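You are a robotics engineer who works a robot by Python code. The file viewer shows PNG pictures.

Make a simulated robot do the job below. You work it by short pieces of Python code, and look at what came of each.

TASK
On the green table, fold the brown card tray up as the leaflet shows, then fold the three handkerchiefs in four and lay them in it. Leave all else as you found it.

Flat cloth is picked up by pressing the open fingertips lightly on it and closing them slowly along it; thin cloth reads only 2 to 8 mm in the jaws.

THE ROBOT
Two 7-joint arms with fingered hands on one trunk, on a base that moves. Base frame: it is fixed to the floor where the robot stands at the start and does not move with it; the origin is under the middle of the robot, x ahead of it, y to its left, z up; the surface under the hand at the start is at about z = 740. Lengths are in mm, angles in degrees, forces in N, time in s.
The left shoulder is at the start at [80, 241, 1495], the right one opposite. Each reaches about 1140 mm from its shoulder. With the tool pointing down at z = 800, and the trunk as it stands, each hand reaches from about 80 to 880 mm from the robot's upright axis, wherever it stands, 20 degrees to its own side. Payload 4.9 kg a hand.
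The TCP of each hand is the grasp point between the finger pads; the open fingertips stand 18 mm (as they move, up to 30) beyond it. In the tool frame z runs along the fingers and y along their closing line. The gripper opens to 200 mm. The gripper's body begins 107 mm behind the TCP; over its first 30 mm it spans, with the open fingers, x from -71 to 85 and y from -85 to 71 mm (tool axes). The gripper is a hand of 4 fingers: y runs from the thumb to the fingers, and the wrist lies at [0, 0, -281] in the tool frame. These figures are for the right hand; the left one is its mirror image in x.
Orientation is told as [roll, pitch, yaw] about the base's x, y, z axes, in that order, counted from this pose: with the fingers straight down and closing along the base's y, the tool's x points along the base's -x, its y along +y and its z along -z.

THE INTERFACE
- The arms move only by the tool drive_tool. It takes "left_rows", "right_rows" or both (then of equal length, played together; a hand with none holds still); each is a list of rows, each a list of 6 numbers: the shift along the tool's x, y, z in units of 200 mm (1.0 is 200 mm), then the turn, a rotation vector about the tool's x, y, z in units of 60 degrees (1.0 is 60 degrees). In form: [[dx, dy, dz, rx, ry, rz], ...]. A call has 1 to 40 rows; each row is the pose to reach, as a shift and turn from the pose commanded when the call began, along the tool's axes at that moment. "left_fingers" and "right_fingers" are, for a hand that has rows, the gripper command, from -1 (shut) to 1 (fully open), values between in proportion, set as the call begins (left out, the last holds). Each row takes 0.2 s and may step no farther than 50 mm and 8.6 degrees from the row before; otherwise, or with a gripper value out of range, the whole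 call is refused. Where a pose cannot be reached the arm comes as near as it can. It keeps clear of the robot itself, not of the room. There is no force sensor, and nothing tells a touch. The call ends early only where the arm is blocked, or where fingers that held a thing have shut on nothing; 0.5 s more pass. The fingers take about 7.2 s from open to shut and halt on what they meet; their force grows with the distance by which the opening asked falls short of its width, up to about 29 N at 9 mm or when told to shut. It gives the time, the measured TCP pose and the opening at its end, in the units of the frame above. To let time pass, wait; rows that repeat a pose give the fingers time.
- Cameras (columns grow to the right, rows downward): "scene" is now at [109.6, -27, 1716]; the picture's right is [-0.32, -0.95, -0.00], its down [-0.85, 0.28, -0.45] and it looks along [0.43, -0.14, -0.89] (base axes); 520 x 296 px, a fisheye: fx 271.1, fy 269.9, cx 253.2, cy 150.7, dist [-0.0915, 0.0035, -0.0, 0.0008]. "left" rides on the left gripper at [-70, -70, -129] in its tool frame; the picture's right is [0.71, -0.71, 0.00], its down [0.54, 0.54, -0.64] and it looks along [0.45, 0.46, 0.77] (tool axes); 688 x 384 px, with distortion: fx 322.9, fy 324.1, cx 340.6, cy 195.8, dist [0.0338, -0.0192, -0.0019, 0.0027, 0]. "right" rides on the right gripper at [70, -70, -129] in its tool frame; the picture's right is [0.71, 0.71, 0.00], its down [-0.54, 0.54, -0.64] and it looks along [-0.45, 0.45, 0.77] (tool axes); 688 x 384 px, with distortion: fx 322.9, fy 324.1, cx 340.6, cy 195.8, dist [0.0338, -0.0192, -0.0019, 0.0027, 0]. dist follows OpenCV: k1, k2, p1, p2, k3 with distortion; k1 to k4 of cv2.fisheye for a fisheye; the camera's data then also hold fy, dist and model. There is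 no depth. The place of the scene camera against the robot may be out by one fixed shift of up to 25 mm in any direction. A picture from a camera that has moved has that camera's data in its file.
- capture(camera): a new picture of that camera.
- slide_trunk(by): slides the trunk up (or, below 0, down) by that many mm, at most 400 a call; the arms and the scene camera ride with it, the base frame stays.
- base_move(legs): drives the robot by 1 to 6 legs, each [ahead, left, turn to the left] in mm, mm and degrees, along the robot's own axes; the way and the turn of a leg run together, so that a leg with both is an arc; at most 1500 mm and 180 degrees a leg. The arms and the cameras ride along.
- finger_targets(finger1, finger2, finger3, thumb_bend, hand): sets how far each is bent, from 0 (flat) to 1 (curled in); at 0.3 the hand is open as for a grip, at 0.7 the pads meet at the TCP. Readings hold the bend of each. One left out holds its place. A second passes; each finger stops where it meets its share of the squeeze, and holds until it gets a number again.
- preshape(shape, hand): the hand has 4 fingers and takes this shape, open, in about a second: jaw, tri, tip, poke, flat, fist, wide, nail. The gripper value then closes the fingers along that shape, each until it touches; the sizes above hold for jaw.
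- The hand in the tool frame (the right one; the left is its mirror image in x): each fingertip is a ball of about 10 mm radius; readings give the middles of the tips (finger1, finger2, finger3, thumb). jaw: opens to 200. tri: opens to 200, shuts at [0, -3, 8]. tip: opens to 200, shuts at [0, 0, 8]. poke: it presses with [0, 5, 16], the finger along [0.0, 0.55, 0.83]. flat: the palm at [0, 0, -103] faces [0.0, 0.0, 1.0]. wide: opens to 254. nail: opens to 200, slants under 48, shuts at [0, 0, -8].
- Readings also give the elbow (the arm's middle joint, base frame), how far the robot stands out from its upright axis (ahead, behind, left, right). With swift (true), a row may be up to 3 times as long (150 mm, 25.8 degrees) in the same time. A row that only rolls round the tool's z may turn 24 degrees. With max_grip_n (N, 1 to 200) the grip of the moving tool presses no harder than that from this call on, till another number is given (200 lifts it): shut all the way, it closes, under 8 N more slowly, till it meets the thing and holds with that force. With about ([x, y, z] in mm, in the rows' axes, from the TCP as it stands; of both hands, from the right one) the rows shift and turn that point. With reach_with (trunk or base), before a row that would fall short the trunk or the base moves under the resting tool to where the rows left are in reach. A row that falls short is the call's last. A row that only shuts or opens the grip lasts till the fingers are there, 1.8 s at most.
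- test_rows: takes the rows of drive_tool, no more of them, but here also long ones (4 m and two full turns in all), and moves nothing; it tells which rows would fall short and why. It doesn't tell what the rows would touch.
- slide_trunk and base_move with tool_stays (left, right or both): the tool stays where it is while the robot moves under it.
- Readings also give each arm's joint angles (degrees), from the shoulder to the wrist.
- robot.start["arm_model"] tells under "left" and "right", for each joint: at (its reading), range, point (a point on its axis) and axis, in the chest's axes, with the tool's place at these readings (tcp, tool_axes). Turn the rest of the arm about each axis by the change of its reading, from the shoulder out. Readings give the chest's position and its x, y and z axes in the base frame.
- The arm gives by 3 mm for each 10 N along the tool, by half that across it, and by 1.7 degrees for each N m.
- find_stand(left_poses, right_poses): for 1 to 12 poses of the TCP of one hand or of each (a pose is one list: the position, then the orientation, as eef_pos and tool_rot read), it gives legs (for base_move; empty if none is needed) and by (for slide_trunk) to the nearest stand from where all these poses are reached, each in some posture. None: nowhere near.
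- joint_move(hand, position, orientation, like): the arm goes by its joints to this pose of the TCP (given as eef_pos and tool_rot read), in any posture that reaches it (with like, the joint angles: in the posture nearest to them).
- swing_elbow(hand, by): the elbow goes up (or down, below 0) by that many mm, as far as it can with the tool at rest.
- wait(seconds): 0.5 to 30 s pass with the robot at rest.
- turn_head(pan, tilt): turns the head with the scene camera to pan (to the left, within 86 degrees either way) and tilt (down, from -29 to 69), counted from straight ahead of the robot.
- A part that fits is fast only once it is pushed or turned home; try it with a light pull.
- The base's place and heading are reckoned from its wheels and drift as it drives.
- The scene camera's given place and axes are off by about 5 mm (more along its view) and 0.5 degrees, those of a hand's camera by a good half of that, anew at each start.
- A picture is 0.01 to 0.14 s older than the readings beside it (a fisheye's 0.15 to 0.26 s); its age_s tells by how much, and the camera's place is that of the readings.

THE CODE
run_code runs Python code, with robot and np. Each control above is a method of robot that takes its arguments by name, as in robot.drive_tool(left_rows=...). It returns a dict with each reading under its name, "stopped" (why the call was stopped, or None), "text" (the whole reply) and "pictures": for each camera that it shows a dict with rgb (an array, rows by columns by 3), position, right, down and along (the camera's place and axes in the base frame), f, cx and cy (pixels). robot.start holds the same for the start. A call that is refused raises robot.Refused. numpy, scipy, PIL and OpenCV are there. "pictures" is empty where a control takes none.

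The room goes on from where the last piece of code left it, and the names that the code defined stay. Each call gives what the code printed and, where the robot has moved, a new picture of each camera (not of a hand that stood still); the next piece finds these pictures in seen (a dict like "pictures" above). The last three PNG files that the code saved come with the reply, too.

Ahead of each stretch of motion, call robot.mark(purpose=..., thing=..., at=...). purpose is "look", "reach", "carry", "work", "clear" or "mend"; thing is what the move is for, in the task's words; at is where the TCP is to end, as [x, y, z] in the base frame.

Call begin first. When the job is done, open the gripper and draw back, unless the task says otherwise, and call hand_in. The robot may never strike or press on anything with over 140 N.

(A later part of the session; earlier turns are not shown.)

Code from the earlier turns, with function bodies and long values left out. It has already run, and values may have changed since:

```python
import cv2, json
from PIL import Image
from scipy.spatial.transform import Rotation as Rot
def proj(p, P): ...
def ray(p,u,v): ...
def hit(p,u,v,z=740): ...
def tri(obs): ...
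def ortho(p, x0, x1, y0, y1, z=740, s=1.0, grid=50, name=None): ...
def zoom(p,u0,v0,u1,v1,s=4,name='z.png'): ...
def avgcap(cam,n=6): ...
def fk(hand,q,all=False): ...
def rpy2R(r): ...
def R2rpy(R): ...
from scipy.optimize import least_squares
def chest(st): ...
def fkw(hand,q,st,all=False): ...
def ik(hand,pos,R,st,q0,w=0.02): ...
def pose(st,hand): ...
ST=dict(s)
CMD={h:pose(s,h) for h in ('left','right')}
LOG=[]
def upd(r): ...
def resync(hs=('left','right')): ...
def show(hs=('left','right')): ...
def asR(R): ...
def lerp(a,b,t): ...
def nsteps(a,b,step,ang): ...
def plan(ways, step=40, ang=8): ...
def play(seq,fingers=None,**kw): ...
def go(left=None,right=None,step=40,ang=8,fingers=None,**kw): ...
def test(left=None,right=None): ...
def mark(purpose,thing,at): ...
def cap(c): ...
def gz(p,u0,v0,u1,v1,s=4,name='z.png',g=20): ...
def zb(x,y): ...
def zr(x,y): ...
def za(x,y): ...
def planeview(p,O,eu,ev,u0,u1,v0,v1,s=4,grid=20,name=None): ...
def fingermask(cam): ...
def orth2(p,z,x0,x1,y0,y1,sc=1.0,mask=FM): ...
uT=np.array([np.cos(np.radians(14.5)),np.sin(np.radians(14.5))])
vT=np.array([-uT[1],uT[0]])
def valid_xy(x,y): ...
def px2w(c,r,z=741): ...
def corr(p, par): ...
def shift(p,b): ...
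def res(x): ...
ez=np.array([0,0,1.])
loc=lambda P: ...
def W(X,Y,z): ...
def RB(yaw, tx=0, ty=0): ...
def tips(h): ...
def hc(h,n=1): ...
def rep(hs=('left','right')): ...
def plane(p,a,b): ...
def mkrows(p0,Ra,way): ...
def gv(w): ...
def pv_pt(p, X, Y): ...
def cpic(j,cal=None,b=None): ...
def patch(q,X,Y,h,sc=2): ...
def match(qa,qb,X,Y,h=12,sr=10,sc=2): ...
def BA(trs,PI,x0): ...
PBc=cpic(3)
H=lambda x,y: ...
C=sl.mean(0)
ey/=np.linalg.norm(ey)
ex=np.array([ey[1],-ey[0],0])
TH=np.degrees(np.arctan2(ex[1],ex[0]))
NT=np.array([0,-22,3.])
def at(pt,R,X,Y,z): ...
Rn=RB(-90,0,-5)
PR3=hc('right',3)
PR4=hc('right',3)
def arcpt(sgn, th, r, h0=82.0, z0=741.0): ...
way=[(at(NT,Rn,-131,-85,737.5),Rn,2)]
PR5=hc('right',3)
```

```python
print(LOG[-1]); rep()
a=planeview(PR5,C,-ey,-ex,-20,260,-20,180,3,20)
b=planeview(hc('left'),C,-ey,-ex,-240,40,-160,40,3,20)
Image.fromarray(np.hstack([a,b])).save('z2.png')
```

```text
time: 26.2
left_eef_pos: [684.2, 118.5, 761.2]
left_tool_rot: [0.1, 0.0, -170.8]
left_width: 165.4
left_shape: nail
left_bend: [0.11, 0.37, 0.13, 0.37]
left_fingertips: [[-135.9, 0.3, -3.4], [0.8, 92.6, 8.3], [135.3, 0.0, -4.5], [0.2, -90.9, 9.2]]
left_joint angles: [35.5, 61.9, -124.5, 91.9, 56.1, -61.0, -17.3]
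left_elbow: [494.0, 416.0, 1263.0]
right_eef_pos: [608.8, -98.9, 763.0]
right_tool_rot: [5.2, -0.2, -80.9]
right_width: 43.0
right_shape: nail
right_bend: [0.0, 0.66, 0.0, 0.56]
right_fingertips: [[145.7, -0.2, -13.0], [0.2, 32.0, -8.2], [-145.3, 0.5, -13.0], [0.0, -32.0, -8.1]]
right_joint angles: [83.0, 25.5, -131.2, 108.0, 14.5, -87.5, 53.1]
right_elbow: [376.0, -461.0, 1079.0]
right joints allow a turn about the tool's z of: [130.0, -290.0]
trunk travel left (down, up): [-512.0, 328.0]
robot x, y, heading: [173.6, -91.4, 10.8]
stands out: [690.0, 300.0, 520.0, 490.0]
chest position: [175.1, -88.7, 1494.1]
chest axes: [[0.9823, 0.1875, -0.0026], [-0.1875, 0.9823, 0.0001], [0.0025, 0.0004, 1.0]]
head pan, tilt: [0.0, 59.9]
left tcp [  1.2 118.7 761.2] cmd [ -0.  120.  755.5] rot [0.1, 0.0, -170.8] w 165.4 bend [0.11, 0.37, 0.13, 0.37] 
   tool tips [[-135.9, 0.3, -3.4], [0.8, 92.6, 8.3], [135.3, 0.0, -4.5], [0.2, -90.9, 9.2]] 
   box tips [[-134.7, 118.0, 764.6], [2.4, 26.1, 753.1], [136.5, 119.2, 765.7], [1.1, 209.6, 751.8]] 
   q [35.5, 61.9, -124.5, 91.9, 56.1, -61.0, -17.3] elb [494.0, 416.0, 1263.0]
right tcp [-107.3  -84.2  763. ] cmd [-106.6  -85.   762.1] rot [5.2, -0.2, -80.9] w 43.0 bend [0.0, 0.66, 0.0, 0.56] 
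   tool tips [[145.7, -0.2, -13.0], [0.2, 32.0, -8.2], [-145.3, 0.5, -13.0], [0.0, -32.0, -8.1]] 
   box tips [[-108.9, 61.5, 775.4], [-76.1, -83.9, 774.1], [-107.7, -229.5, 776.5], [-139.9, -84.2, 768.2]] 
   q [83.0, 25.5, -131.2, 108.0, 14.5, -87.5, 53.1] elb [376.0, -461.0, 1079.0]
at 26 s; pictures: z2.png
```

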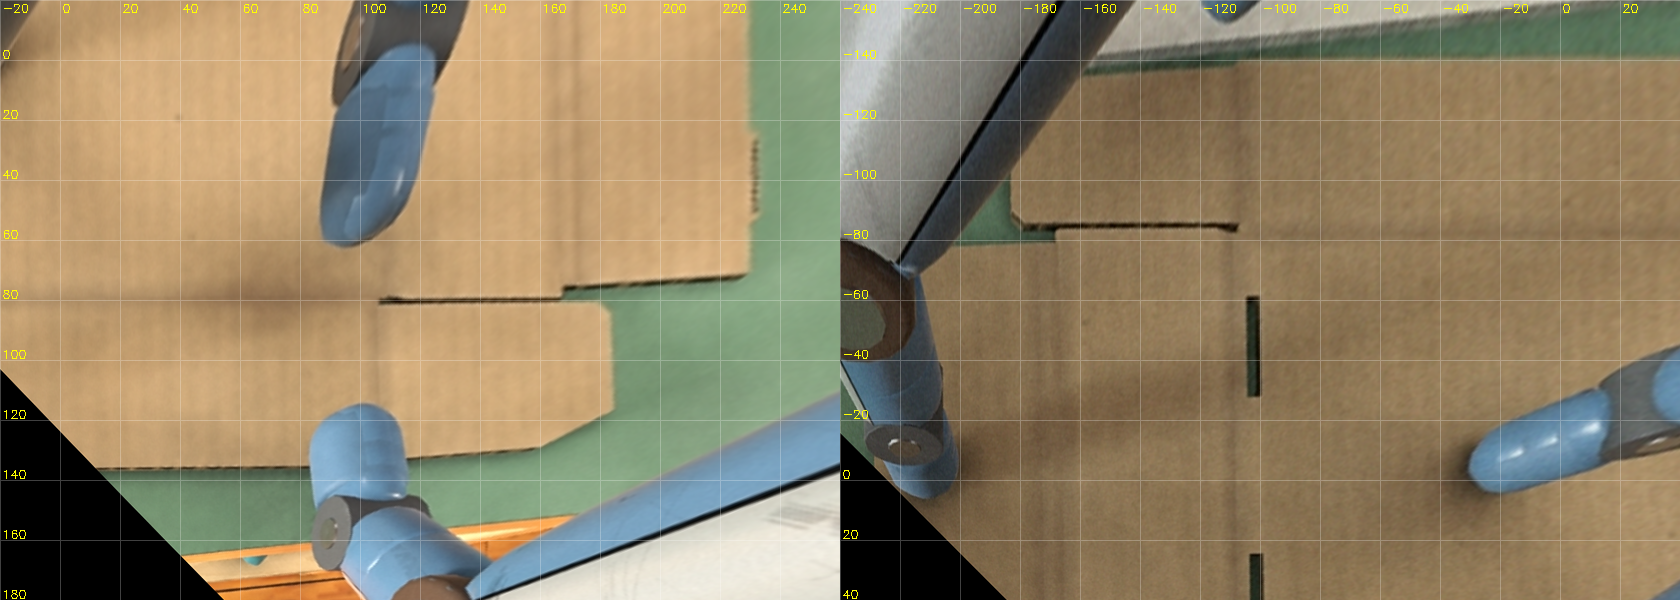

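```python
ZC=743.0
# blank model (top outline + slots) and an edge-based fit of its pose
def setbox(c,th):
    global C,ex,ey,TH
    C=np.array([c[0],c[1],ZC]); TH=th; t=np.radians(th); ex=np.array([np.cos(t),np.sin(t),0]); ey=np.array([-np.sin(t),np.cos(t),0])
C0,ex0,ey0,TH0=C.copy(),ex.copy(),ey.copy(),TH
def mpatch(X,Y,h,sc=2):
    return cv2.cvtColor(planeview(PBc,C0+X*ex0+Y*ey0,-ey0,-ex0,-h,h,-h,h,sc,0),cv2.COLOR_RGB2GRAY).astype(np.float32)
def mfind(q,X,Y,h=12,sr=12,sc=2):
    T=mpatch(X,Y,h,sc); Wd=cv2.GaussianBlur(patch(q,X,Y,h+sr,sc),(0,0),1.5)
    N=cv2.matchTemplate(Wd,T,cv2.TM_CCOEFF_NORMED); _,mx,_,(a,b)=cv2.minMaxLoc(N)
    if a in(0,N.shape[1]-1) or b in (0,N.shape[0]-1): return 0,X,Y
    da=.5*(N[b,a-1]-N[b,a+1])/(N[b,a-1]-2*mx+N[b,a+1]); db=.5*(N[b-1,a]-N[b+1,a])/(N[b-1,a]-2*mx+N[b+1,a])
    return mx,X-((b+db)/sc-sr),Y-((a+da)/sc-sr)
SL=[(x,y) for x in(60,26,-26,-60) for y in(102,-102)]
def fitbox(views,pts=SL,thr=.88,sr=12,apply=True):
    A=[];Bq=[]
    for q in views:
        for X,Y in pts:
            uv=pv_pt(q,X,Y)
            if not(8<uv[0]<680 and 8<uv[1]<376): continue
            mx,X2,Y2=mfind(q,X,Y,sr=sr)
            if mx>thr: A.append((X,Y));Bq.append((X2,Y2))
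    A=np.array(A,float);Bq=np.array(Bq)
    if len(A)<2: print('too few',A,Bq); return
    f=lambda x:((A@np.array([[np.cos(x[2]),np.sin(x[2])],[-np.sin(x[2]),np.cos(x[2])]])+x[:2])-Bq).ravel()
    so=least_squares(f,[0,0,0],loss='soft_l1'); print(len(A),'pts; shift',so.x[:2].round(1),'turn',np.degrees(so.x[2]).round(2),'res',abs(so.fun).max().round(1))
    if apply: setbox(C+so.x[0]*ex+so.x[1]*ey,TH+np.degrees(so.x[2]))
PL5=hc('left',3)
fitbox([PL5,PR5],SL+[(-84,-106),(-121,-183),(-133,-158),(84,106),(-84,106),(82,167),(-75,-229)])
print(C,TH)
def greenedge(q,O,eu,ev,us,v0,v1):
    # along ev from v0 to v1: last green sample
    out=[]
    for u in us:
        V=np.arange(v0,v1,.25); uv=proj(q,O+u*eu+V[:,None]*ev).astype(np.float32)
        c=cv2.remap(np.ascontiguousarray(q['rgb']),uv[None,:,0],uv[None,:,1],cv2.INTER_LINEAR)[0].astype(float)
        g=(c[:,1]-c[:,0]>8)&(c[:,1]-c[:,2]>5)
        if g.any() and not g[-1] and c[np.where(g)[0][-1]+8 if np.where(g)[0][-1]+8<len(V) else -1,0]>c[-1,2]: out.append(O+u*eu+V[np.where(g)[0][-1]]*ev)
    return out
O=C.copy();O[2]=741
E=greenedge(PR5,O,ey,-ex,[-40,-30,-20,-150,-160,-170],135,200)+greenedge(cpic(6),O,ey,-ex,[-40,-50,-60,-180,-200,-220],135,200)+greenedge(PBc,O,ey,-ex,range(-240,260,60),135,215)
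E=np.array(E); U=E[:,:2]@uT; V=E[:,:2]@vT; print(np.c_[U,V].round(1)); print(np.polyfit(V,U,1))
```

```text
10 pts; shift [ 2.6 -0.3] turn 0.59 res 1.7
[704.19276516   1.1615233  743.        ] 9.598158053564239
[[ 512.  -200.8]
 [ 513.1 -311.2]
 [ 513.2 -321.3]
 [ 513.1 -331.3]
 [ 511.7 -200.7]
 [ 511.9 -210.8]
 [ 512.  -220.8]
 [ 513.2 -341.4]
 [ 513.5 -361.5]
 [ 513.8 -381.6]
 [ 517.1 -401.9]
 [ 516.7 -341.7]
 [ 515.9 -281.4]
 [ 514.3 -221. ]
 [ 513.4 -160.7]
 [ 513.3 -100.5]
 [ 510.7  -40.1]
 [ 511.4   20.1]
 [ 510.3   80.4]]
[ -0.0094488 511.0383011]
at 26 s; pictures: none, as the robot has not moved
```

```python
TT=15.04; uT=np.array([np.cos(np.radians(TT)),np.sin(np.radians(TT))]); vT=np.array([-uT[1],uT[0]])
UE=float(np.mean(E[:10,:2]@uT)); print(UE, C[:2]@uT, C[:2]@vT)
def R2(d): t=np.radians(d); return np.array([[np.cos(t),-np.sin(t)],[np.sin(t),np.cos(t)]])
def leg_to(xy,hd):
    bx=np.array(ST['robot x, y, heading']); dh=hd-bx[2]
    return [float(v) for v in np.r_[R2(-bx[2]-dh/2)@(np.array(xy)-bx[:2]),dh]]
cn=(UE+36)*uT+(C[:2]@vT-30)*vT; dth=TT-TH
bx=np.array(ST['robot x, y, heading']); bn=cn+R2(dth)@(bx[:2]-C[:2]); leg=leg_to(bn,bx[2]+dth); print(leg)
mark('carry','brown card tray',np.r_[cn+120*vT,756])
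upd(robot.finger_targets(finger1=0,finger3=0,hand='left'))
hl0=pose(ST,'left'); rel=hl0[1].T@(C-hl0[0]); yaw0=ST['left_tool_rot'][2]; CMDl=CMD['left']; b_before=np.array(ST['robot x, y, heading'])
r=upd(robot.base_move(legs=[leg])); print(r['text'])
def ride(b_before):
    b=np.array(ST['robot x, y, heading']); Rz=Rot.from_euler('z',b[2]-b_before[2],degrees=True).as_matrix()
    for h in CMD: CMD[h]=(Rz@(CMD[h][0]-np.r_[b_before[:2],0])+np.r_[b[:2],0],Rz@CMD[h][1])
ride(b_before)
hl=pose(ST,'left'); setbox(hl[0]+hl[1]@rel,TH+ST['left_tool_rot'][2]-yaw0)
PL6=hc('left',3);PR6=hc('right',3)
fitbox([PL6,PR6],SL+[(84,106),(82,167),(-82,-167)]); rep()
a=planeview(PR6,C,-ey,-ex,-20,260,-40,160,3,20)
b=planeview(PL6,C,-ey,-ex,-240,40,-160,40,3,20)
Image.fromarray(np.hstack([a,b])).save('z2.png')
```

```text
510.0196232476521 680.3719799115343 -181.61158716201243
[-134.31696493301152, -84.6812616546865, 5.441841946435762]
STOPPED: stopped in leg 1: the robot was blocked (the scanner: something stands in the base's way); the commanded pose is now the measured one
time: 31.3
left_eef_pos: [624.0, 91.8, 762.6]
left_tool_rot: [0.3, 0.2, -168.3]
left_width: 165.4
left_shape: fingers
left_bend: [0.0, 0.38, 0.0, 0.37]
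left_fingertips: [[-153.0, 0.1, -20.0], [-0.1, 90.5, 10.5], [140.4, 0.1, -10.4], [0.2, -90.9, 9.2]]
left_joint angles: [35.9, 62.1, -124.4, 92.2, 55.9, -60.9, -17.4]
left_elbow: [418.0, 381.0, 1264.0]
right_eef_pos: [556.5, -129.9, 762.9]
right_tool_rot: [5.2, -0.2, -78.4]
right_width: 43.0
right_shape: nail
right_bend: [0.0, 0.66, 0.0, 0.56]
right_fingertips: [[145.7, -0.2, -13.0], [0.2, 32.0, -8.2], [-145.3, 0.5, -13.0], [0.0, -32.0, -8.1]]
right_joint angles: [83.0, 25.5, -131.3, 108.1, 14.5, -87.6, 53.2]
right_elbow: [340.0, -503.0, 1079.0]
trunk travel left (down, up): [-512.0, 328.0]
robot x, y, heading: [119.0, -136.3, 13.4]
stands out: [700.0, 300.0, 520.0, 490.0]
chest position: [123.7, -138.6, 1494.0]
chest axes: [[0.973, 0.2307, -0.0035], [-0.2307, 0.973, -0.0002], [0.0033, 0.001, 1.0]]
head pan, tilt: [0.0, 59.9]
stopped in leg 1: the robot was blocked (the scanner: something stands in the base's way); the commanded pose is now the measured one
too few [] []
left tcp [ -0.2 119.2 762.6] cmd [ -4.8 126.1 755.5] rot [0.3, 0.2, -168.3] w 165.4 bend [0.0, 0.38, 0.0, 0.37] 
   tool tips [[-153.0, 0.1, -20.0], [-0.1, 90.5, 10.5], [140.4, 0.1, -10.4], [0.2, -90.9, 9.2]] 
   box tips [[-153.3, 120.0, 782.1], [-0.7, 28.6, 752.6], [140.2, 118.4, 773.5], [0.5, 210.0, 752.9]] 
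   q [35.9, 62.1, -124.4, 92.2, 55.9, -60.9, -17.4] elb [418.0, 381.0, 1264.0]
right tcp [-112.3  -83.6  762.9] cmd [-112.7  -78.2  762.1] rot [5.2, -0.2, -78.4] w 43.0 bend [0.0, 0.66, 0.0, 0.56] 
   tool tips [[145.7, -0.2, -13.0], [0.2, 32.0, -8.2], [-145.3, 0.5, -13.0], [0.0, -32.0, -8.1]] 
   box tips [[-112.7, 62.1, 775.3], [-81.2, -83.6, 774.0], [-114.0, -228.9, 776.4], [-144.9, -83.4, 768.1]] 
   q [83.0, 25.5, -131.3, 108.1, 14.5, -87.6, 53.2] elb [340.0, -503.0, 1079.0]
at 31 s; pictures: scene, right, left, z2.png
```

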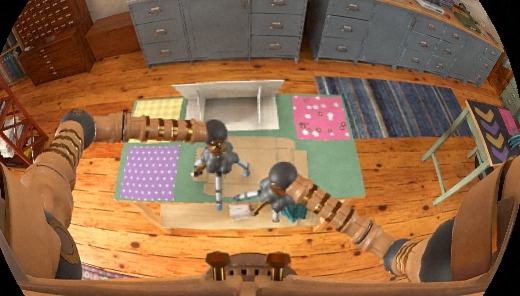

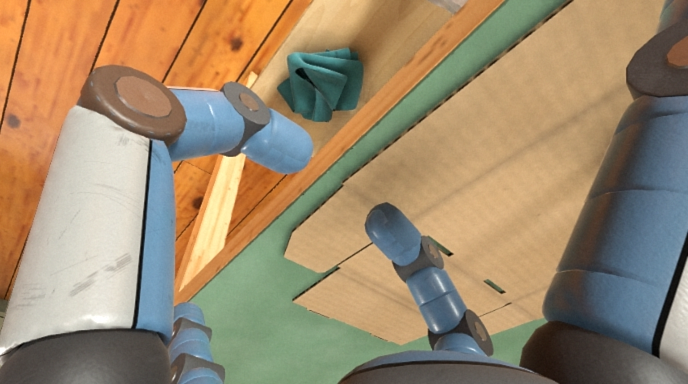

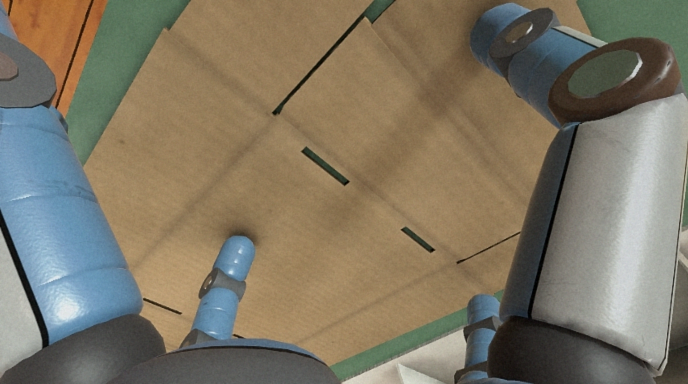

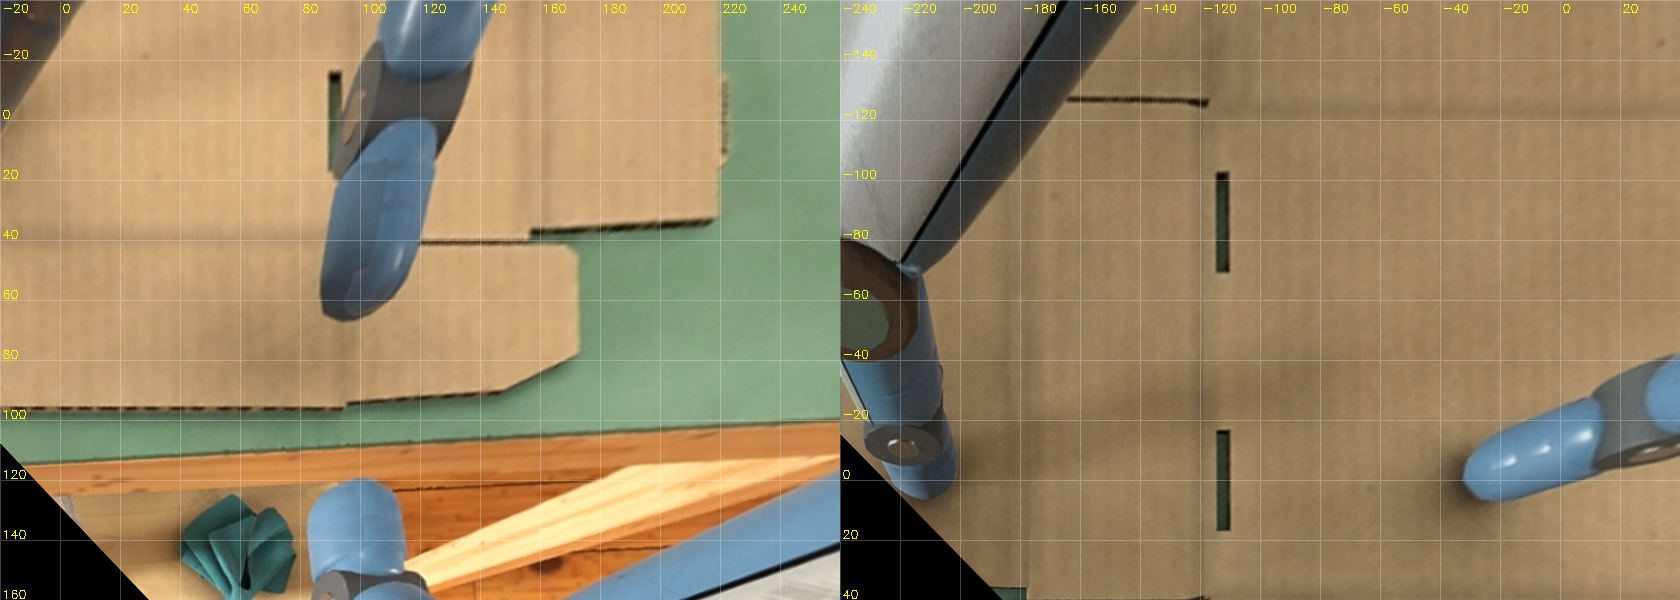

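```python
resync()
setbox(C+43*ex+10.5*ey,TH)
fitbox([PL6,PR6],SL+[(-84,106),(-82,167),(-82,-167),(-121,-183),(-133,-158),(-75,-229)])
O=C.copy();O[2]=741
E=np.array(greenedge(PR6,O,ey,-ex,range(-260,0,20),135,175)); print(np.c_[E[:,:2]@uT,E[:,:2]@vT].round(1).T)
UE=float(np.mean(E[:,:2]@uT)); print('edge',UE,'blank',C[:2]@uT-UE,C[:2]@vT,TH)
mark('reach','brown card tray',W(88,-210,790))
go(left=[(W(0,120,775),RB(-180))],right=[(W(-70,-170,805),RB(-65))])
upd(robot.preshape(shape='poke',hand='right')); rep()
PR7=hc('right',2); p,R=pose(ST,'right')
planeview(PR7,p,R[:,1],R[:,2],-120,120,-120,30,6,10,'z1.png')
```

```text
8 pts; shift [-0.4 -0.1] turn -0.23 res 2.2
[[ 508.5  508.6  508.5  508.4  508.3  508.2  508.3  507.9  507.8]
 [-415.7 -395.7 -375.6 -355.6 -335.6 -315.5 -295.5 -215.4 -195.3]]
edge 508.2734028467415 blank 155.16441787105742 -184.18267981406308 11.765860785260907
left tcp [  0.1 120.6 774.1] cmd [  0. 120. 775.] rot [0.3, 0.2, -168.3] w 165.4 bend [0.0, 0.38, 0.0, 0.37] 
   tool tips [[-153.0, 0.1, -20.0], [-0.1, 90.5, 10.5], [140.4, 0.1, -10.4], [0.2, -90.9, 9.2]] 
   box tips [[-153.0, 120.8, 793.6], [-0.1, 30.1, 764.1], [140.5, 120.4, 785.0], [0.4, 211.5, 764.4]] 
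   q [34.9, 63.3, -121.4, 87.8, 60.3, -60.7, -23.3] elb [427.0, 380.0, 1274.0]
right tcp [ -70.7 -170.4  805.2] cmd [ -70. -170.  805.] rot [0.3, 0.1, -53.3] w 0.0 bend [0.75, 0.74, 0.75, 0.79] 
   tool tips [[33.3, 0.3, -37.2], [-0.7, 33.4, -35.5], [-32.1, 0.0, -34.0], [0.1, 1.9, 7.0]] 
   box tips [[-84.7, -140.3, 842.5], [-40.3, -157.1, 840.9], [-57.4, -199.7, 839.1], [-69.0, -169.5, 798.2]] 
   q [70.5, 32.5, -110.1, 104.6, 30.2, -91.5, 20.7] elb [409.0, -527.0, 1109.0]
at 35 s; pictures: scene, right, left, z1.png
```

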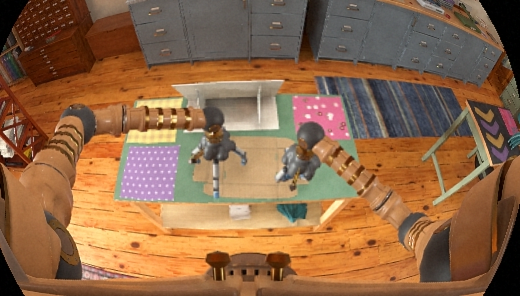

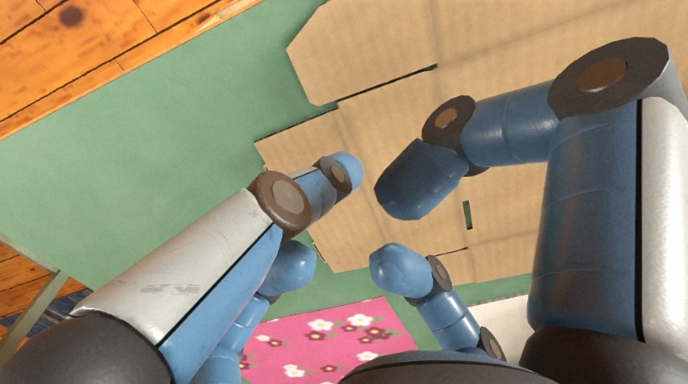

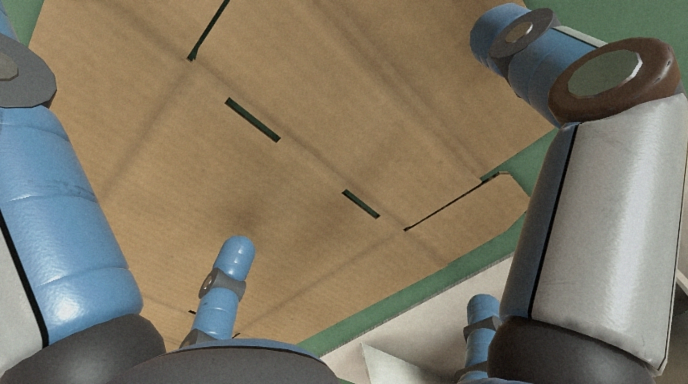

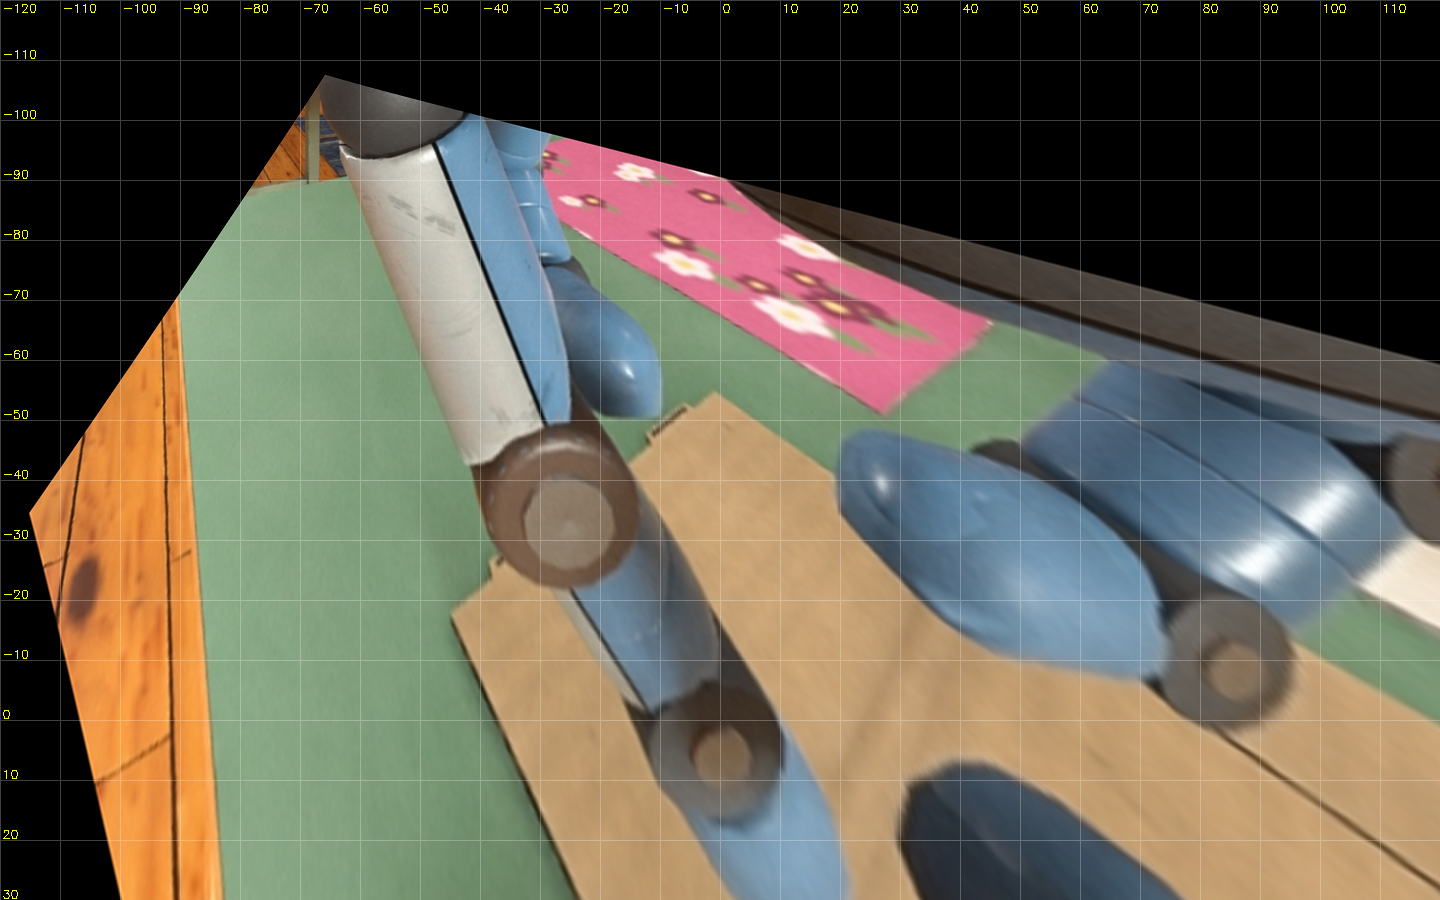

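```python
PK=np.array([0,2,7.]); LT=np.array([0,-91,9.2])
Rl=RB(-180,-2.5); Rr_=RB(-20)
La=[(at(LT,Rl,90,210,762),Rl,35),(at(LT,Rl,90,210,750),Rl,6)]
Ra_=[(at(PK,Rr_,90,-210,764),Rr_,35),(at(PK,Rr_,90,-210,749),Rr_,6)]
mark('reach','brown card tray',Ra_[-1][0])
go(left=La,right=Ra_); rep()
Image.fromarray(np.hstack([cap('left')['rgb'],cap('right')['rgb']])).save('z1.png')
```

```text
left tcp [ 89.6 119.7 762.8] cmd [ 90.  119.5 763.2] rot [2.3, 0.0, -168.4] w 165.4 bend [0.0, 0.38, 0.0, 0.37] 
   tool tips [[-153.0, 0.1, -20.0], [-0.1, 90.5, 10.5], [140.4, 0.1, -10.4], [0.2, -90.9, 9.2]] 
   box tips [[-63.4, 120.8, 782.8], [89.2, 28.8, 755.9], [230.0, 119.6, 773.2], [90.0, 210.1, 750.0]] 
   q [27.7, 62.2, -115.0, 69.9, 70.3, -57.2, -38.1] elb [458.0, 339.0, 1270.0]
right tcp [  88.3 -213.3  758.4] cmd [  89.3 -211.9  756. ] rot [-0.1, -0.1, -8.1] w 0.0 bend [0.75, 0.75, 0.75, 0.81] 
   tool tips [[33.7, -0.3, -38.0], [-0.1, 33.5, -38.6], [-33.9, -0.3, -38.3], [-0.1, 1.2, 7.6]] 
   box tips [[56.4, -202.0, 796.3], [99.7, -181.7, 796.9], [120.0, -225.0, 796.8], [88.8, -212.2, 750.8]] 
   q [44.0, 45.6, -95.7, 73.7, 47.2, -74.5, -30.5] elb [546.0, -482.0, 1179.0]
at 37 s; pictures: scene, right, left, z1.png
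```

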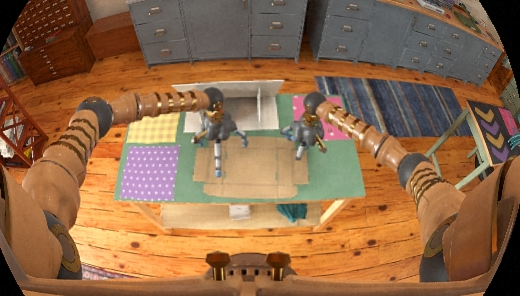

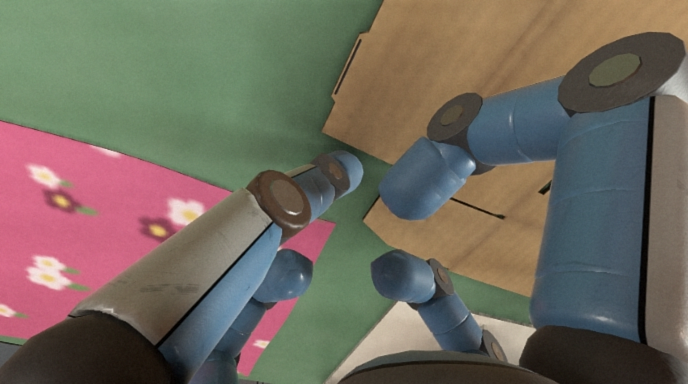

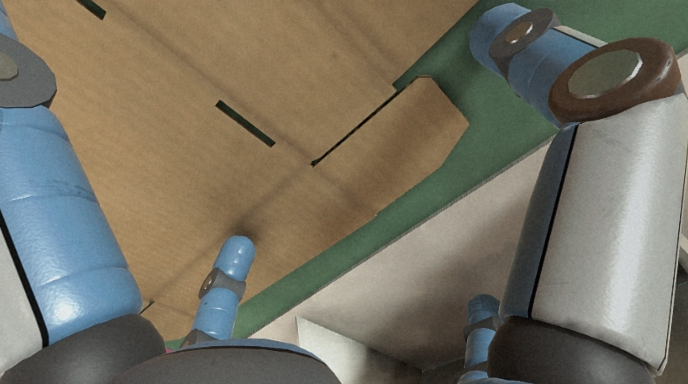

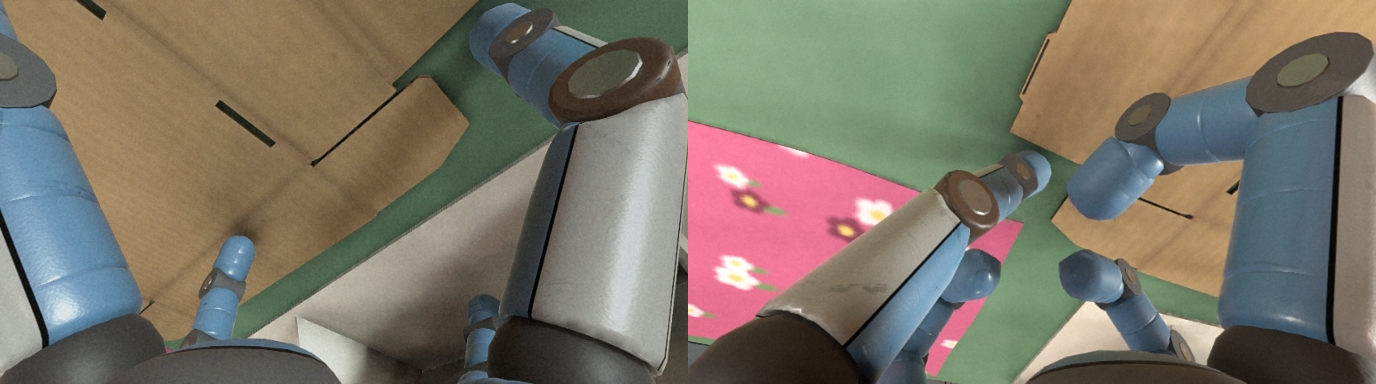

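```python
PK=np.array([0,1.3,7.5])
l1=(at(LT,Rl,83,210,749),Rl,4); r1=(at(PK,Rr_,83,-210,749.6),Rr_,4)
cn=(UE+36)*uT+(-222)*vT; setbox(cn,TT)
Rl=RB(-180,-2.5); Rr_=RB(-20)
l2=(at(LT,Rl,82,210,749),Rl,12); r2=(at(PK,Rr_,82,-210,749.6),Rr_,12)
mark('carry','brown card tray',r2[0])
go(left=[l1,l2],right=[r1,r2]); rep()
PL8=hc('left',3);PR8=hc('right',3)
fitbox([PL8,PR8],SL+[(84,106),(82,167),(121,183),(75,-229),(121,-183)])
a=planeview(PR8,C,-ey,-ex,20,300,-160,80,3,20)
b=planeview(PL8,C,-ey,-ex,-240,40,-160,80,3,20)
Image.fromarray(np.hstack([b,a])).save('z2.png'); print('blank',C[:2]@uT-UE,C[:2]@vT,TH)
```

```text
left tcp [ 81.6 119.3 762.5] cmd [ 82.  119.5 762.2] rot [2.4, 0.2, -165.1] w 165.6 bend [0.0, 0.38, 0.0, 0.37] 
   tool tips [[-153.0, 0.1, -20.0], [-0.1, 90.5, 10.5], [140.4, 0.1, -10.4], [0.1, -91.7, 9.3]] 
   box tips [[-71.5, 120.4, 782.0], [81.3, 28.4, 755.8], [222.0, 119.3, 773.4], [82.0, 210.5, 749.4]] 
   q [34.3, 60.5, -122.7, 91.3, 55.7, -60.3, -14.1] elb [421.0, 369.0, 1255.0]
right tcp [  81.4 -211.1  759.2] cmd [  81.6 -211.2  757.1] rot [0.5, -0.3, -4.8] w 0.0 bend [0.75, 0.75, 0.75, 0.82] 
   tool tips [[33.7, -0.3, -38.0], [-0.1, 33.5, -38.6], [-33.9, -0.3, -38.3], [0.2, 0.6, 7.8]] 
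   box tips [[49.3, -200.2, 797.0], [92.5, -179.9, 798.1], [112.9, -223.1, 797.7], [81.5, -210.4, 751.4]] 
   q [65.7, 44.1, -111.8, 93.1, 41.3, -76.6, -29.3] elb [466.0, -570.0, 1163.0]
4 pts; shift [-0.1  7. ] turn 0.04 res 0.4
blank 35.856050992348344 -215.0100320832628 15.078071334238967
at 40 s; pictures: scene, right, left, z2.png
```

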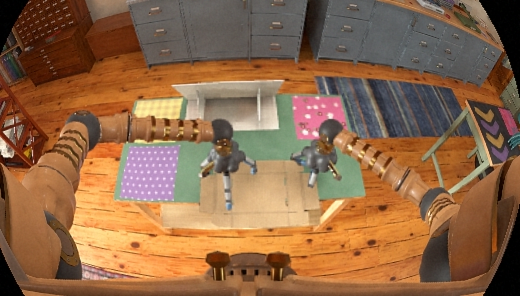

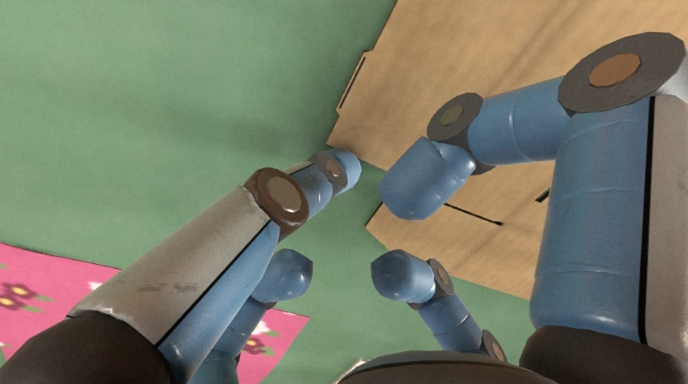

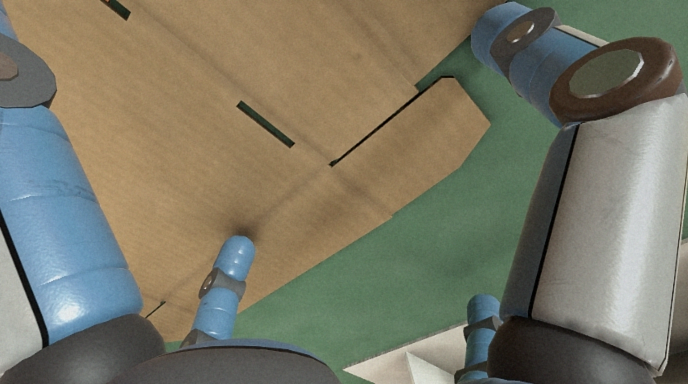

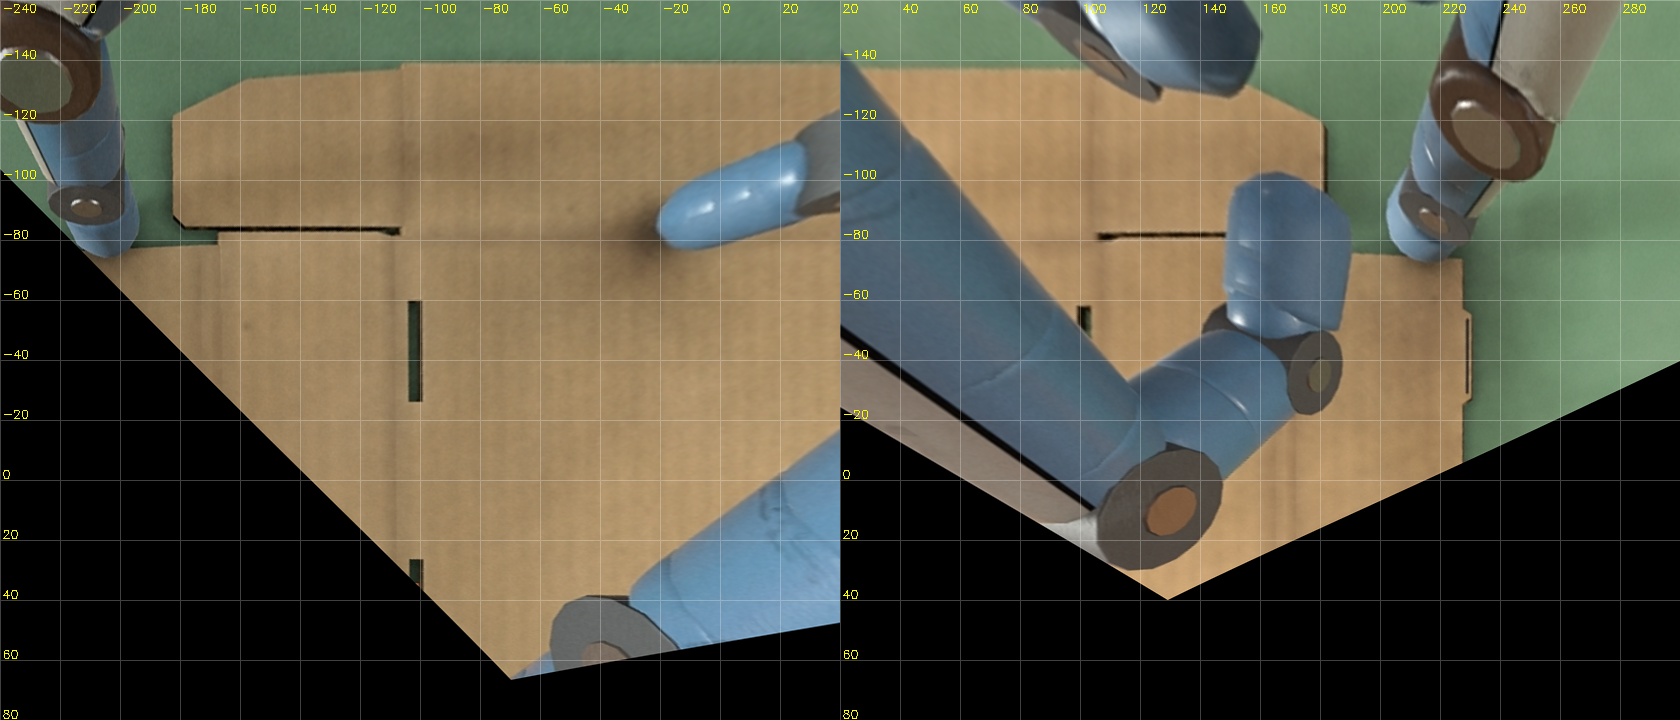

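```python
def RT(yaw,tau,roll=0):
    # poke orientation: thumb points along box yaw (0: +Y, 90: -X), hand leaned back by tau, rolled about the thumb
    d=np.array([0,.55,.835])
    return RB(yaw)@Rot.from_euler('x',-tau,degrees=True).as_matrix()@Rot.from_rotvec(d*np.radians(roll)).as_matrix()
def chain(dirv,pts,rad):
    out=[]
    for (a,b,ra,rb) in zip(pts[:-1],pts[1:],rad[:-1],rad[1:]):
        for t in np.linspace(0,1,6):
            r,z=np.array(a)*(1-t)+np.array(b)*t; out.append([dirv[0]*r,dirv[1]*r,z,ra*(1-t)+rb*t])
    return out
FSH={'poke':[(55,-110),(33,-50),(11.5,-15),(-1,7.5)],'tuck':[(55,-110),(88,-55),(58,-28),(33,-38)],'flat':[(55,-110),(103,-62),(130,-31),(147,-14)],'open':[(55,-110),(95,-57),(110,-18),(110,8)],'hold':[(55,-110),(86,-54),(95,-16),(91,10)],'shut':[(55,-110),(48,-47),(18,-18),(10,8)]}
def handpts(h,sh):
    m=1 if h=='right' else -1
    D=[(m,0),(0,1),(-m,0),(0,-1)]; P=[];N=[]
    for i,(d,k) in enumerate(zip(D,sh)):
        c=chain(d,FSH[k] if isinstance(k,str) else k,[15,13.5,10.5,10]); P+=c; N+=[['f1','f2','f3','th'][i]]*len(c)
    for z,r in((-140,55),(-190,45),(-235,45),(-281,58)): P.append([0,0,z,r]);N.append('body')
    for d in D: P.append([d[0]*45,d[1]*45,-132,30]);N.append('body')
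    P.append([m*82,-82,-140,28]);N.append('cam')
    return np.array(P),np.array(N)
def place(hp,p,R): return hp[0][:,:3]@R.T+p, hp[0][:,3], hp[1]
def drect(P,O,a,b):
    la,lb=np.linalg.norm(a),np.linalg.norm(b); d=P-O
    s_=np.clip(d@a/la**2,0,1);t_=np.clip(d@b/lb**2,0,1)
    return np.linalg.norm(d-s_[:,None]*a-t_[:,None]*b,axis=1)
def T3(u,v,z): return np.r_[u*uT+v*vT,z]
W0=lambda X,Y,z: np.r_[(C0+X*ex0+Y*ey0)[:2],z]
lt1,lt2=W0(213.8-3,-98.3-3,1005),W0(166.8-3,293.9-3,1005)
print('leaflet top u,v',[(round(p[:2]@uT),round(p[:2]@vT)) for p in(lt1,lt2)],'UE',UE)
LEAF=[(lt1+(lt1-lt2)*.03,(lt2-lt1)*1.06,np.r_[uT*160,-265]) ]
def clear(hp,p,R,rects,skip=()):
    P,r,N=place(hp,p,R); k=~np.isin(N,skip); best=(1e9,'')
    for O,a,b in rects:
        d=(drect(P,O,a,b)-r)[k]; i=d.argmin(); best=min(best,(round(d[i],1),N[k][i]))
    return best
def hh(a,b):
    d=np.linalg.norm(a[0][:,None]-b[0][None],axis=2)-a[1][:,None]-b[1][None]; i,j=np.unravel_index(d.argmin(),d.shape); return round(d[i,j],1),a[2][i],b[2][j]
HR=handpts('right',['tuck','tuck','tuck','poke']); HL=handpts('left',['flat','hold','flat','hold'])
def wall(sgn,th):
    t=np.radians(th); return (W(sgn*82,-183,742),366*ey,57*(sgn*np.cos(t)*ex+np.sin(t)*ez))
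TAB=(T3(UE,-650,741),np.r_[560*uT,0],np.r_[1060*vT,0])
tipd=(W(-36,-183,742),366*ey,175*(np.cos(np.radians(14))*ex+np.sin(np.radians(14))*ez))
def ballarc(sgn,th,r):
    t=np.radians(th); return sgn*(82+r*np.cos(t)+11*np.sin(t)), 742+r*np.sin(t)-11*np.cos(t)
for yaw,tau,roll in((70,35,0),(70,35,10),(70,35,-10),(75,35,0),(65,38,-10),(65,38,10),(80,32,0)):
    R=RT(yaw,tau,roll); p=at(PK,R,121,-88,751.5)
    print(yaw,tau,roll,'leaf',clear(HR,p,R,LEAF),'tipped',clear(HR,p,R,[tipd],['th']),clear(HR,p,R,[tipd]),'table',clear(HR,p,R,[TAB],['th']),
      'arc',min(clear(HR,at(PK,R,ballarc(1,t,38)[0],-88,ballarc(1,t,38)[1]),R,[wall(1,t)],['th']) for t in range(30,130,10)),
      'hands',hh(place(HR,at(PK,R,ballarc(1,125,38)[0],-88,ballarc(1,125,38)[1]),R),place(HL,W(0,120,762),RB(-180))))
R=RT(70,35); test(right=[(at(PK,R,165,-105,775),R),(at(PK,R,121,-88,751.5),R),(at(PK,R,60,-88,780),R)])
print([ (t,clear(HL,W(0,120,762),RB(-180),[wall(1,t),wall(-1,t)])) for t in range(0,150,10)])
```

```text
leaflet top u,v [(877, -304), (871, 91)] UE 508.2734028467415
70 35 0 leaf (np.float64(14.9), np.str_('body')) tipped (np.float64(-10.0), np.str_('f1')) (np.float64(-10.0), np.str_('f1')) table (np.float64(28.3), np.str_('f1')) arc (np.float64(-4.1), np.str_('f1')) hands (np.float64(100.1), np.str_('f2'), np.str_('f2'))
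70 35 10 leaf (np.float64(-5.3), np.str_('body')) tipped (np.float64(-2.5), np.str_('f1')) (np.float64(-2.5), np.str_('f1')) table (np.float64(18.7), np.str_('f3')) arc (np.float64(5.1), np.str_('f1')) hands (np.float64(90.7), np.str_('f2'), np.str_('f2'))
70 35 -10 leaf (np.float64(38.8), np.str_('body')) tipped (np.float64(-12.1), np.str_('f1')) (np.float64(-12.1), np.str_('f1')) table (np.float64(18.7), np.str_('f1')) arc (np.float64(-10.5), np.str_('f1')) hands (np.float64(105.8), np.str_('f3'), np.str_('f2'))
75 35 0 leaf (np.float64(3.8), np.str_('body')) tipped (np.float64(-9.8), np.str_('f1')) (np.float64(-9.8), np.str_('f1')) table (np.float64(28.3), np.str_('f1')) arc (np.float64(-3.5), np.str_('f1')) hands (np.float64(101.9), np.str_('f2'), np.str_('f2'))
65 38 -10 leaf (np.float64(52.6), np.str_('body')) tipped (np.float64(-12.4), np.str_('f1')) (np.float64(-12.4), np.str_('f1')) table (np.float64(17.4), np.str_('f1')) arc (np.float64(-10.8), np.str_('f1')) hands (np.float64(109.1), np.str_('f2'), np.str_('f2'))
65 38 10 leaf (np.float64(2.7), np.str_('body')) tipped (np.float64(-2.9), np.str_('f1')) (np.float64(-2.9), np.str_('f1')) table (np.float64(17.4), np.str_('f3')) arc (np.float64(4.4), np.str_('f1')) hands (np.float64(93.5), np.str_('f2'), np.str_('f2'))
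80 32 0 leaf (np.float64(4.4), np.str_('body')) tipped (np.float64(-9.7), np.str_('f1')) (np.float64(-9.7), np.str_('f1')) table (np.float64(29.4), np.str_('f1')) arc (np.float64(-1.5), np.str_('f1')) hands (np.float64(95.7), np.str_('f3'), np.str_('f2'))
every row is in reach
right fingertips at the last pose, as now bent (base frame): [[685.0, -172.0, 817.0], [661.0, -136.0, 838.0], [691.0, -105.0, 817.0], [662.0, -136.0, 780.0]]
[(0, (np.float64(24.9), np.str_('f1'))), (10, (np.float64(15.7), np.str_('f1'))), (20, (np.float64(8.5), np.str_('f1'))), (30, (np.float64(4.9), np.str_('f1'))), (40, (np.float64(3.0), np.str_('f1'))), (50, (np.float64(3.0), np.str_('f1'))), (60, (np.float64(4.8), np.str_('f1'))), (70, (np.float64(7.9), np.str_('f1'))), (80, (np.float64(12.8), np.str_('f1'))), (90, (np.float64(19.1), np.str_('f1'))), (100, (np.float64(26.8), np.str_('f1'))), (110, (np.float64(35.2), np.str_('f1'))), (120, (np.float64(41.8), np.str_('f2'))), (130, (np.float64(34.3), np.str_('f2'))), (140, (np.float64(27.8), np.str_('f2')))]
at 40 s; pictures: scene
```

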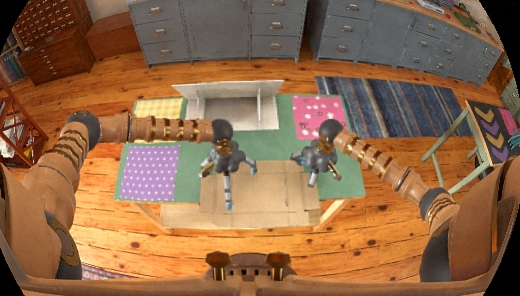

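```python
out=[]
def tipr(a): return (W(-36,-183,742),366*ey,175*(np.cos(np.radians(a))*ex+np.sin(np.radians(a))*ez))
for yaw in(65,70,75,80,90):
 for tau in(22,26,30,34):
  for roll in(0,10,20):
   for ta in(11,12):
    R=RT(yaw,tau,roll); p=at(PK,R,126,-92,751.5)
    c=[clear(HR,p,R,LEAF)[0]/4,min(clear(HR,p,R,[tipr(ta)])[0],clear(HR,p+15*ex,R,[tipr(ta)])[0]),clear(HR,p,R,[TAB],['th'])[0],min(clear(HR,at(PK,R,ballarc(1,t,45)[0],-92,ballarc(1,t,45)[1]),R,[wall(1,t)],['th'])[0] for t in range(30,130,15))]
    out.append((min(c),yaw,tau,roll,ta,np.round(c,1)))
out.sort(key=lambda x:-x[0])
for o in out[:10]: print(o)
```

```text
(np.float64(5.1), 90, 22, 20, 12, array([ 8.4,  5.1, 15.2, 11. ]))
(np.float64(5.0), 80, 22, 20, 12, array([ 6.5,  5. , 15.2, 20.1]))
(np.float64(4.7), 75, 22, 20, 12, array([ 6. ,  4.7, 15.2, 21.9]))
(np.float64(4.4), 70, 22, 20, 12, array([ 5.6,  4.4, 15.2, 22.5]))
(np.float64(4.1), 80, 22, 10, 12, array([ 8.9,  4.1, 23.9, 13.8]))
(np.float64(4.0), 65, 22, 20, 12, array([ 5.5,  4. , 15.2, 22.9]))
(np.float64(3.875), 90, 26, 20, 11, array([ 3.9,  4. , 13.3, 12.1]))
(np.float64(3.875), 90, 26, 20, 12, array([ 3.9,  6.9, 13.3, 12.1]))
(np.float64(3.8), 65, 22, 10, 12, array([ 9.6,  3.8, 23.9, 16.5]))
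(np.float64(3.8), 80, 26, 10, 11, array([ 4.2,  3.8, 22.4, 13. ]))
at 40 s; pictures: none, as the robot has not moved
```

```python
RF=RT(70,27,12); LM=np.array([0,0,10.])
for X,Y in((126,-92),(155,-102)):
    p=at(PK,RF,X,Y,752); print(clear(HR,p,RF,LEAF),clear(HR,p,RF,[tipr(12)]),clear(HR,p,RF,[TAB],['th']))
# stop nearer the edge, further right, to keep off the leaflet
pre=at(PK,RF,153,-125,755); print(clear(HR,pre,RF,LEAF),[clear(HR,pre,RF,[tipr(a)]) for a in range(0,14,2)])
```

```text
(np.float64(12.0), np.str_('body')) (np.float64(6.1), np.str_('th')) (np.float64(20.7), np.str_('f3'))
(np.float64(-14.2), np.str_('body')) (np.float64(8.9), np.str_('f1')) (np.float64(20.7), np.str_('f3'))
(np.float64(0.0), np.str_('body')) [(np.float64(9.2), np.str_('th')), (np.float64(5.9), np.str_('th')), (np.float64(4.7), np.str_('th')), (np.float64(6.1), np.str_('th')), (np.float64(9.6), np.str_('th')), (np.float64(14.3), np.str_('th')), (np.float64(10.2), np.str_('f1'))]
at 40 s; pictures: none, as the robot has not moved
```

```python
RF=RT(62,25,14)
for X,Y in((125,-94),(125,-150),(125,-208)):
    p=at(PK,RF,X,Y,752); print(clear(HR,p,RF,LEAF),clear(HR,p,RF,[tipr(12.5)]),clear(HR,p,RF,[TAB],['th']))
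Rl=RB(-180,0,-12.5)
def tipball(a):
    t=np.radians(a); return -36+(-30*np.cos(t)-12*np.sin(t)),741+(-30*np.sin(t)+12*np.cos(t))
Xb,zb_=tipball(12.5)
L=[(CMD['left'][0]+[0,0,12],None),(at(LM,Rl,-66,120,762),Rl),(at(LM,Rl,-66,120,753),Rl,5),(at(LM,Rl,Xb,120,zb_),Rl,2.5)]
Rr=[(at(PK,Rr_,92,-222,764),None),(at(PK,RF,125,-215,764),RF),(at(PK,RF,125,-212,757),RF),(at(PK,RF,125,-210,752),RF)]
mark('work','brown card tray',L[-1][0])
go(left=L,right=Rr,step=30); rep()
```

```text
(np.float64(23.2), np.str_('body')) (np.float64(5.3), np.str_('th')) (np.float64(19.7), np.str_('f3'))
(np.float64(50.5), np.str_('body')) (np.float64(5.3), np.str_('th')) (np.float64(19.7), np.str_('f3'))
(np.float64(96.2), np.str_('body')) (np.float64(19.1), np.str_('f2')) (np.float64(19.7), np.str_('f3'))
left tcp [-70.6 120.5 755.7] cmd [-70.1 120.  756. ] rot [0.0, 12.3, -165.1] w 165.4 bend [0.0, 0.38, 0.0, 0.37] 
   tool tips [[-153.0, 0.1, -20.0], [-0.1, 90.5, 10.5], [140.4, 0.1, -10.4], [0.1, -90.2, 9.0]] 
   box tips [[-224.3, 120.8, 742.6], [-68.7, 29.9, 745.4], [64.4, 119.9, 795.8], [-68.3, 210.6, 746.9]] 
   q [42.8, 54.4, -139.4, 112.2, 21.3, -71.7, 13.1] elb [356.0, 385.0, 1209.0]
right tcp [ 128.6 -211.8  758.5] cmd [ 129.2 -211.4  758.2] rot [24.4, 12.0, 69.7] w 0.0 bend [0.75, 0.75, 0.75, 0.81] 
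   tool tips [[33.7, -0.3, -38.0], [-0.1, 33.5, -38.6], [-33.9, -0.3, -38.3], [0.2, 0.6, 7.8]] 
   box tips [[126.7, -242.1, 799.2], [122.7, -195.0, 806.4], [165.2, -188.2, 785.4], [124.6, -211.0, 751.8]] 
   q [34.3, 53.1, -99.7, 53.7, 79.2, -84.1, -119.2] elb [597.0, -444.0, 1220.0]
at 44 s; pictures: scene, right, left
```

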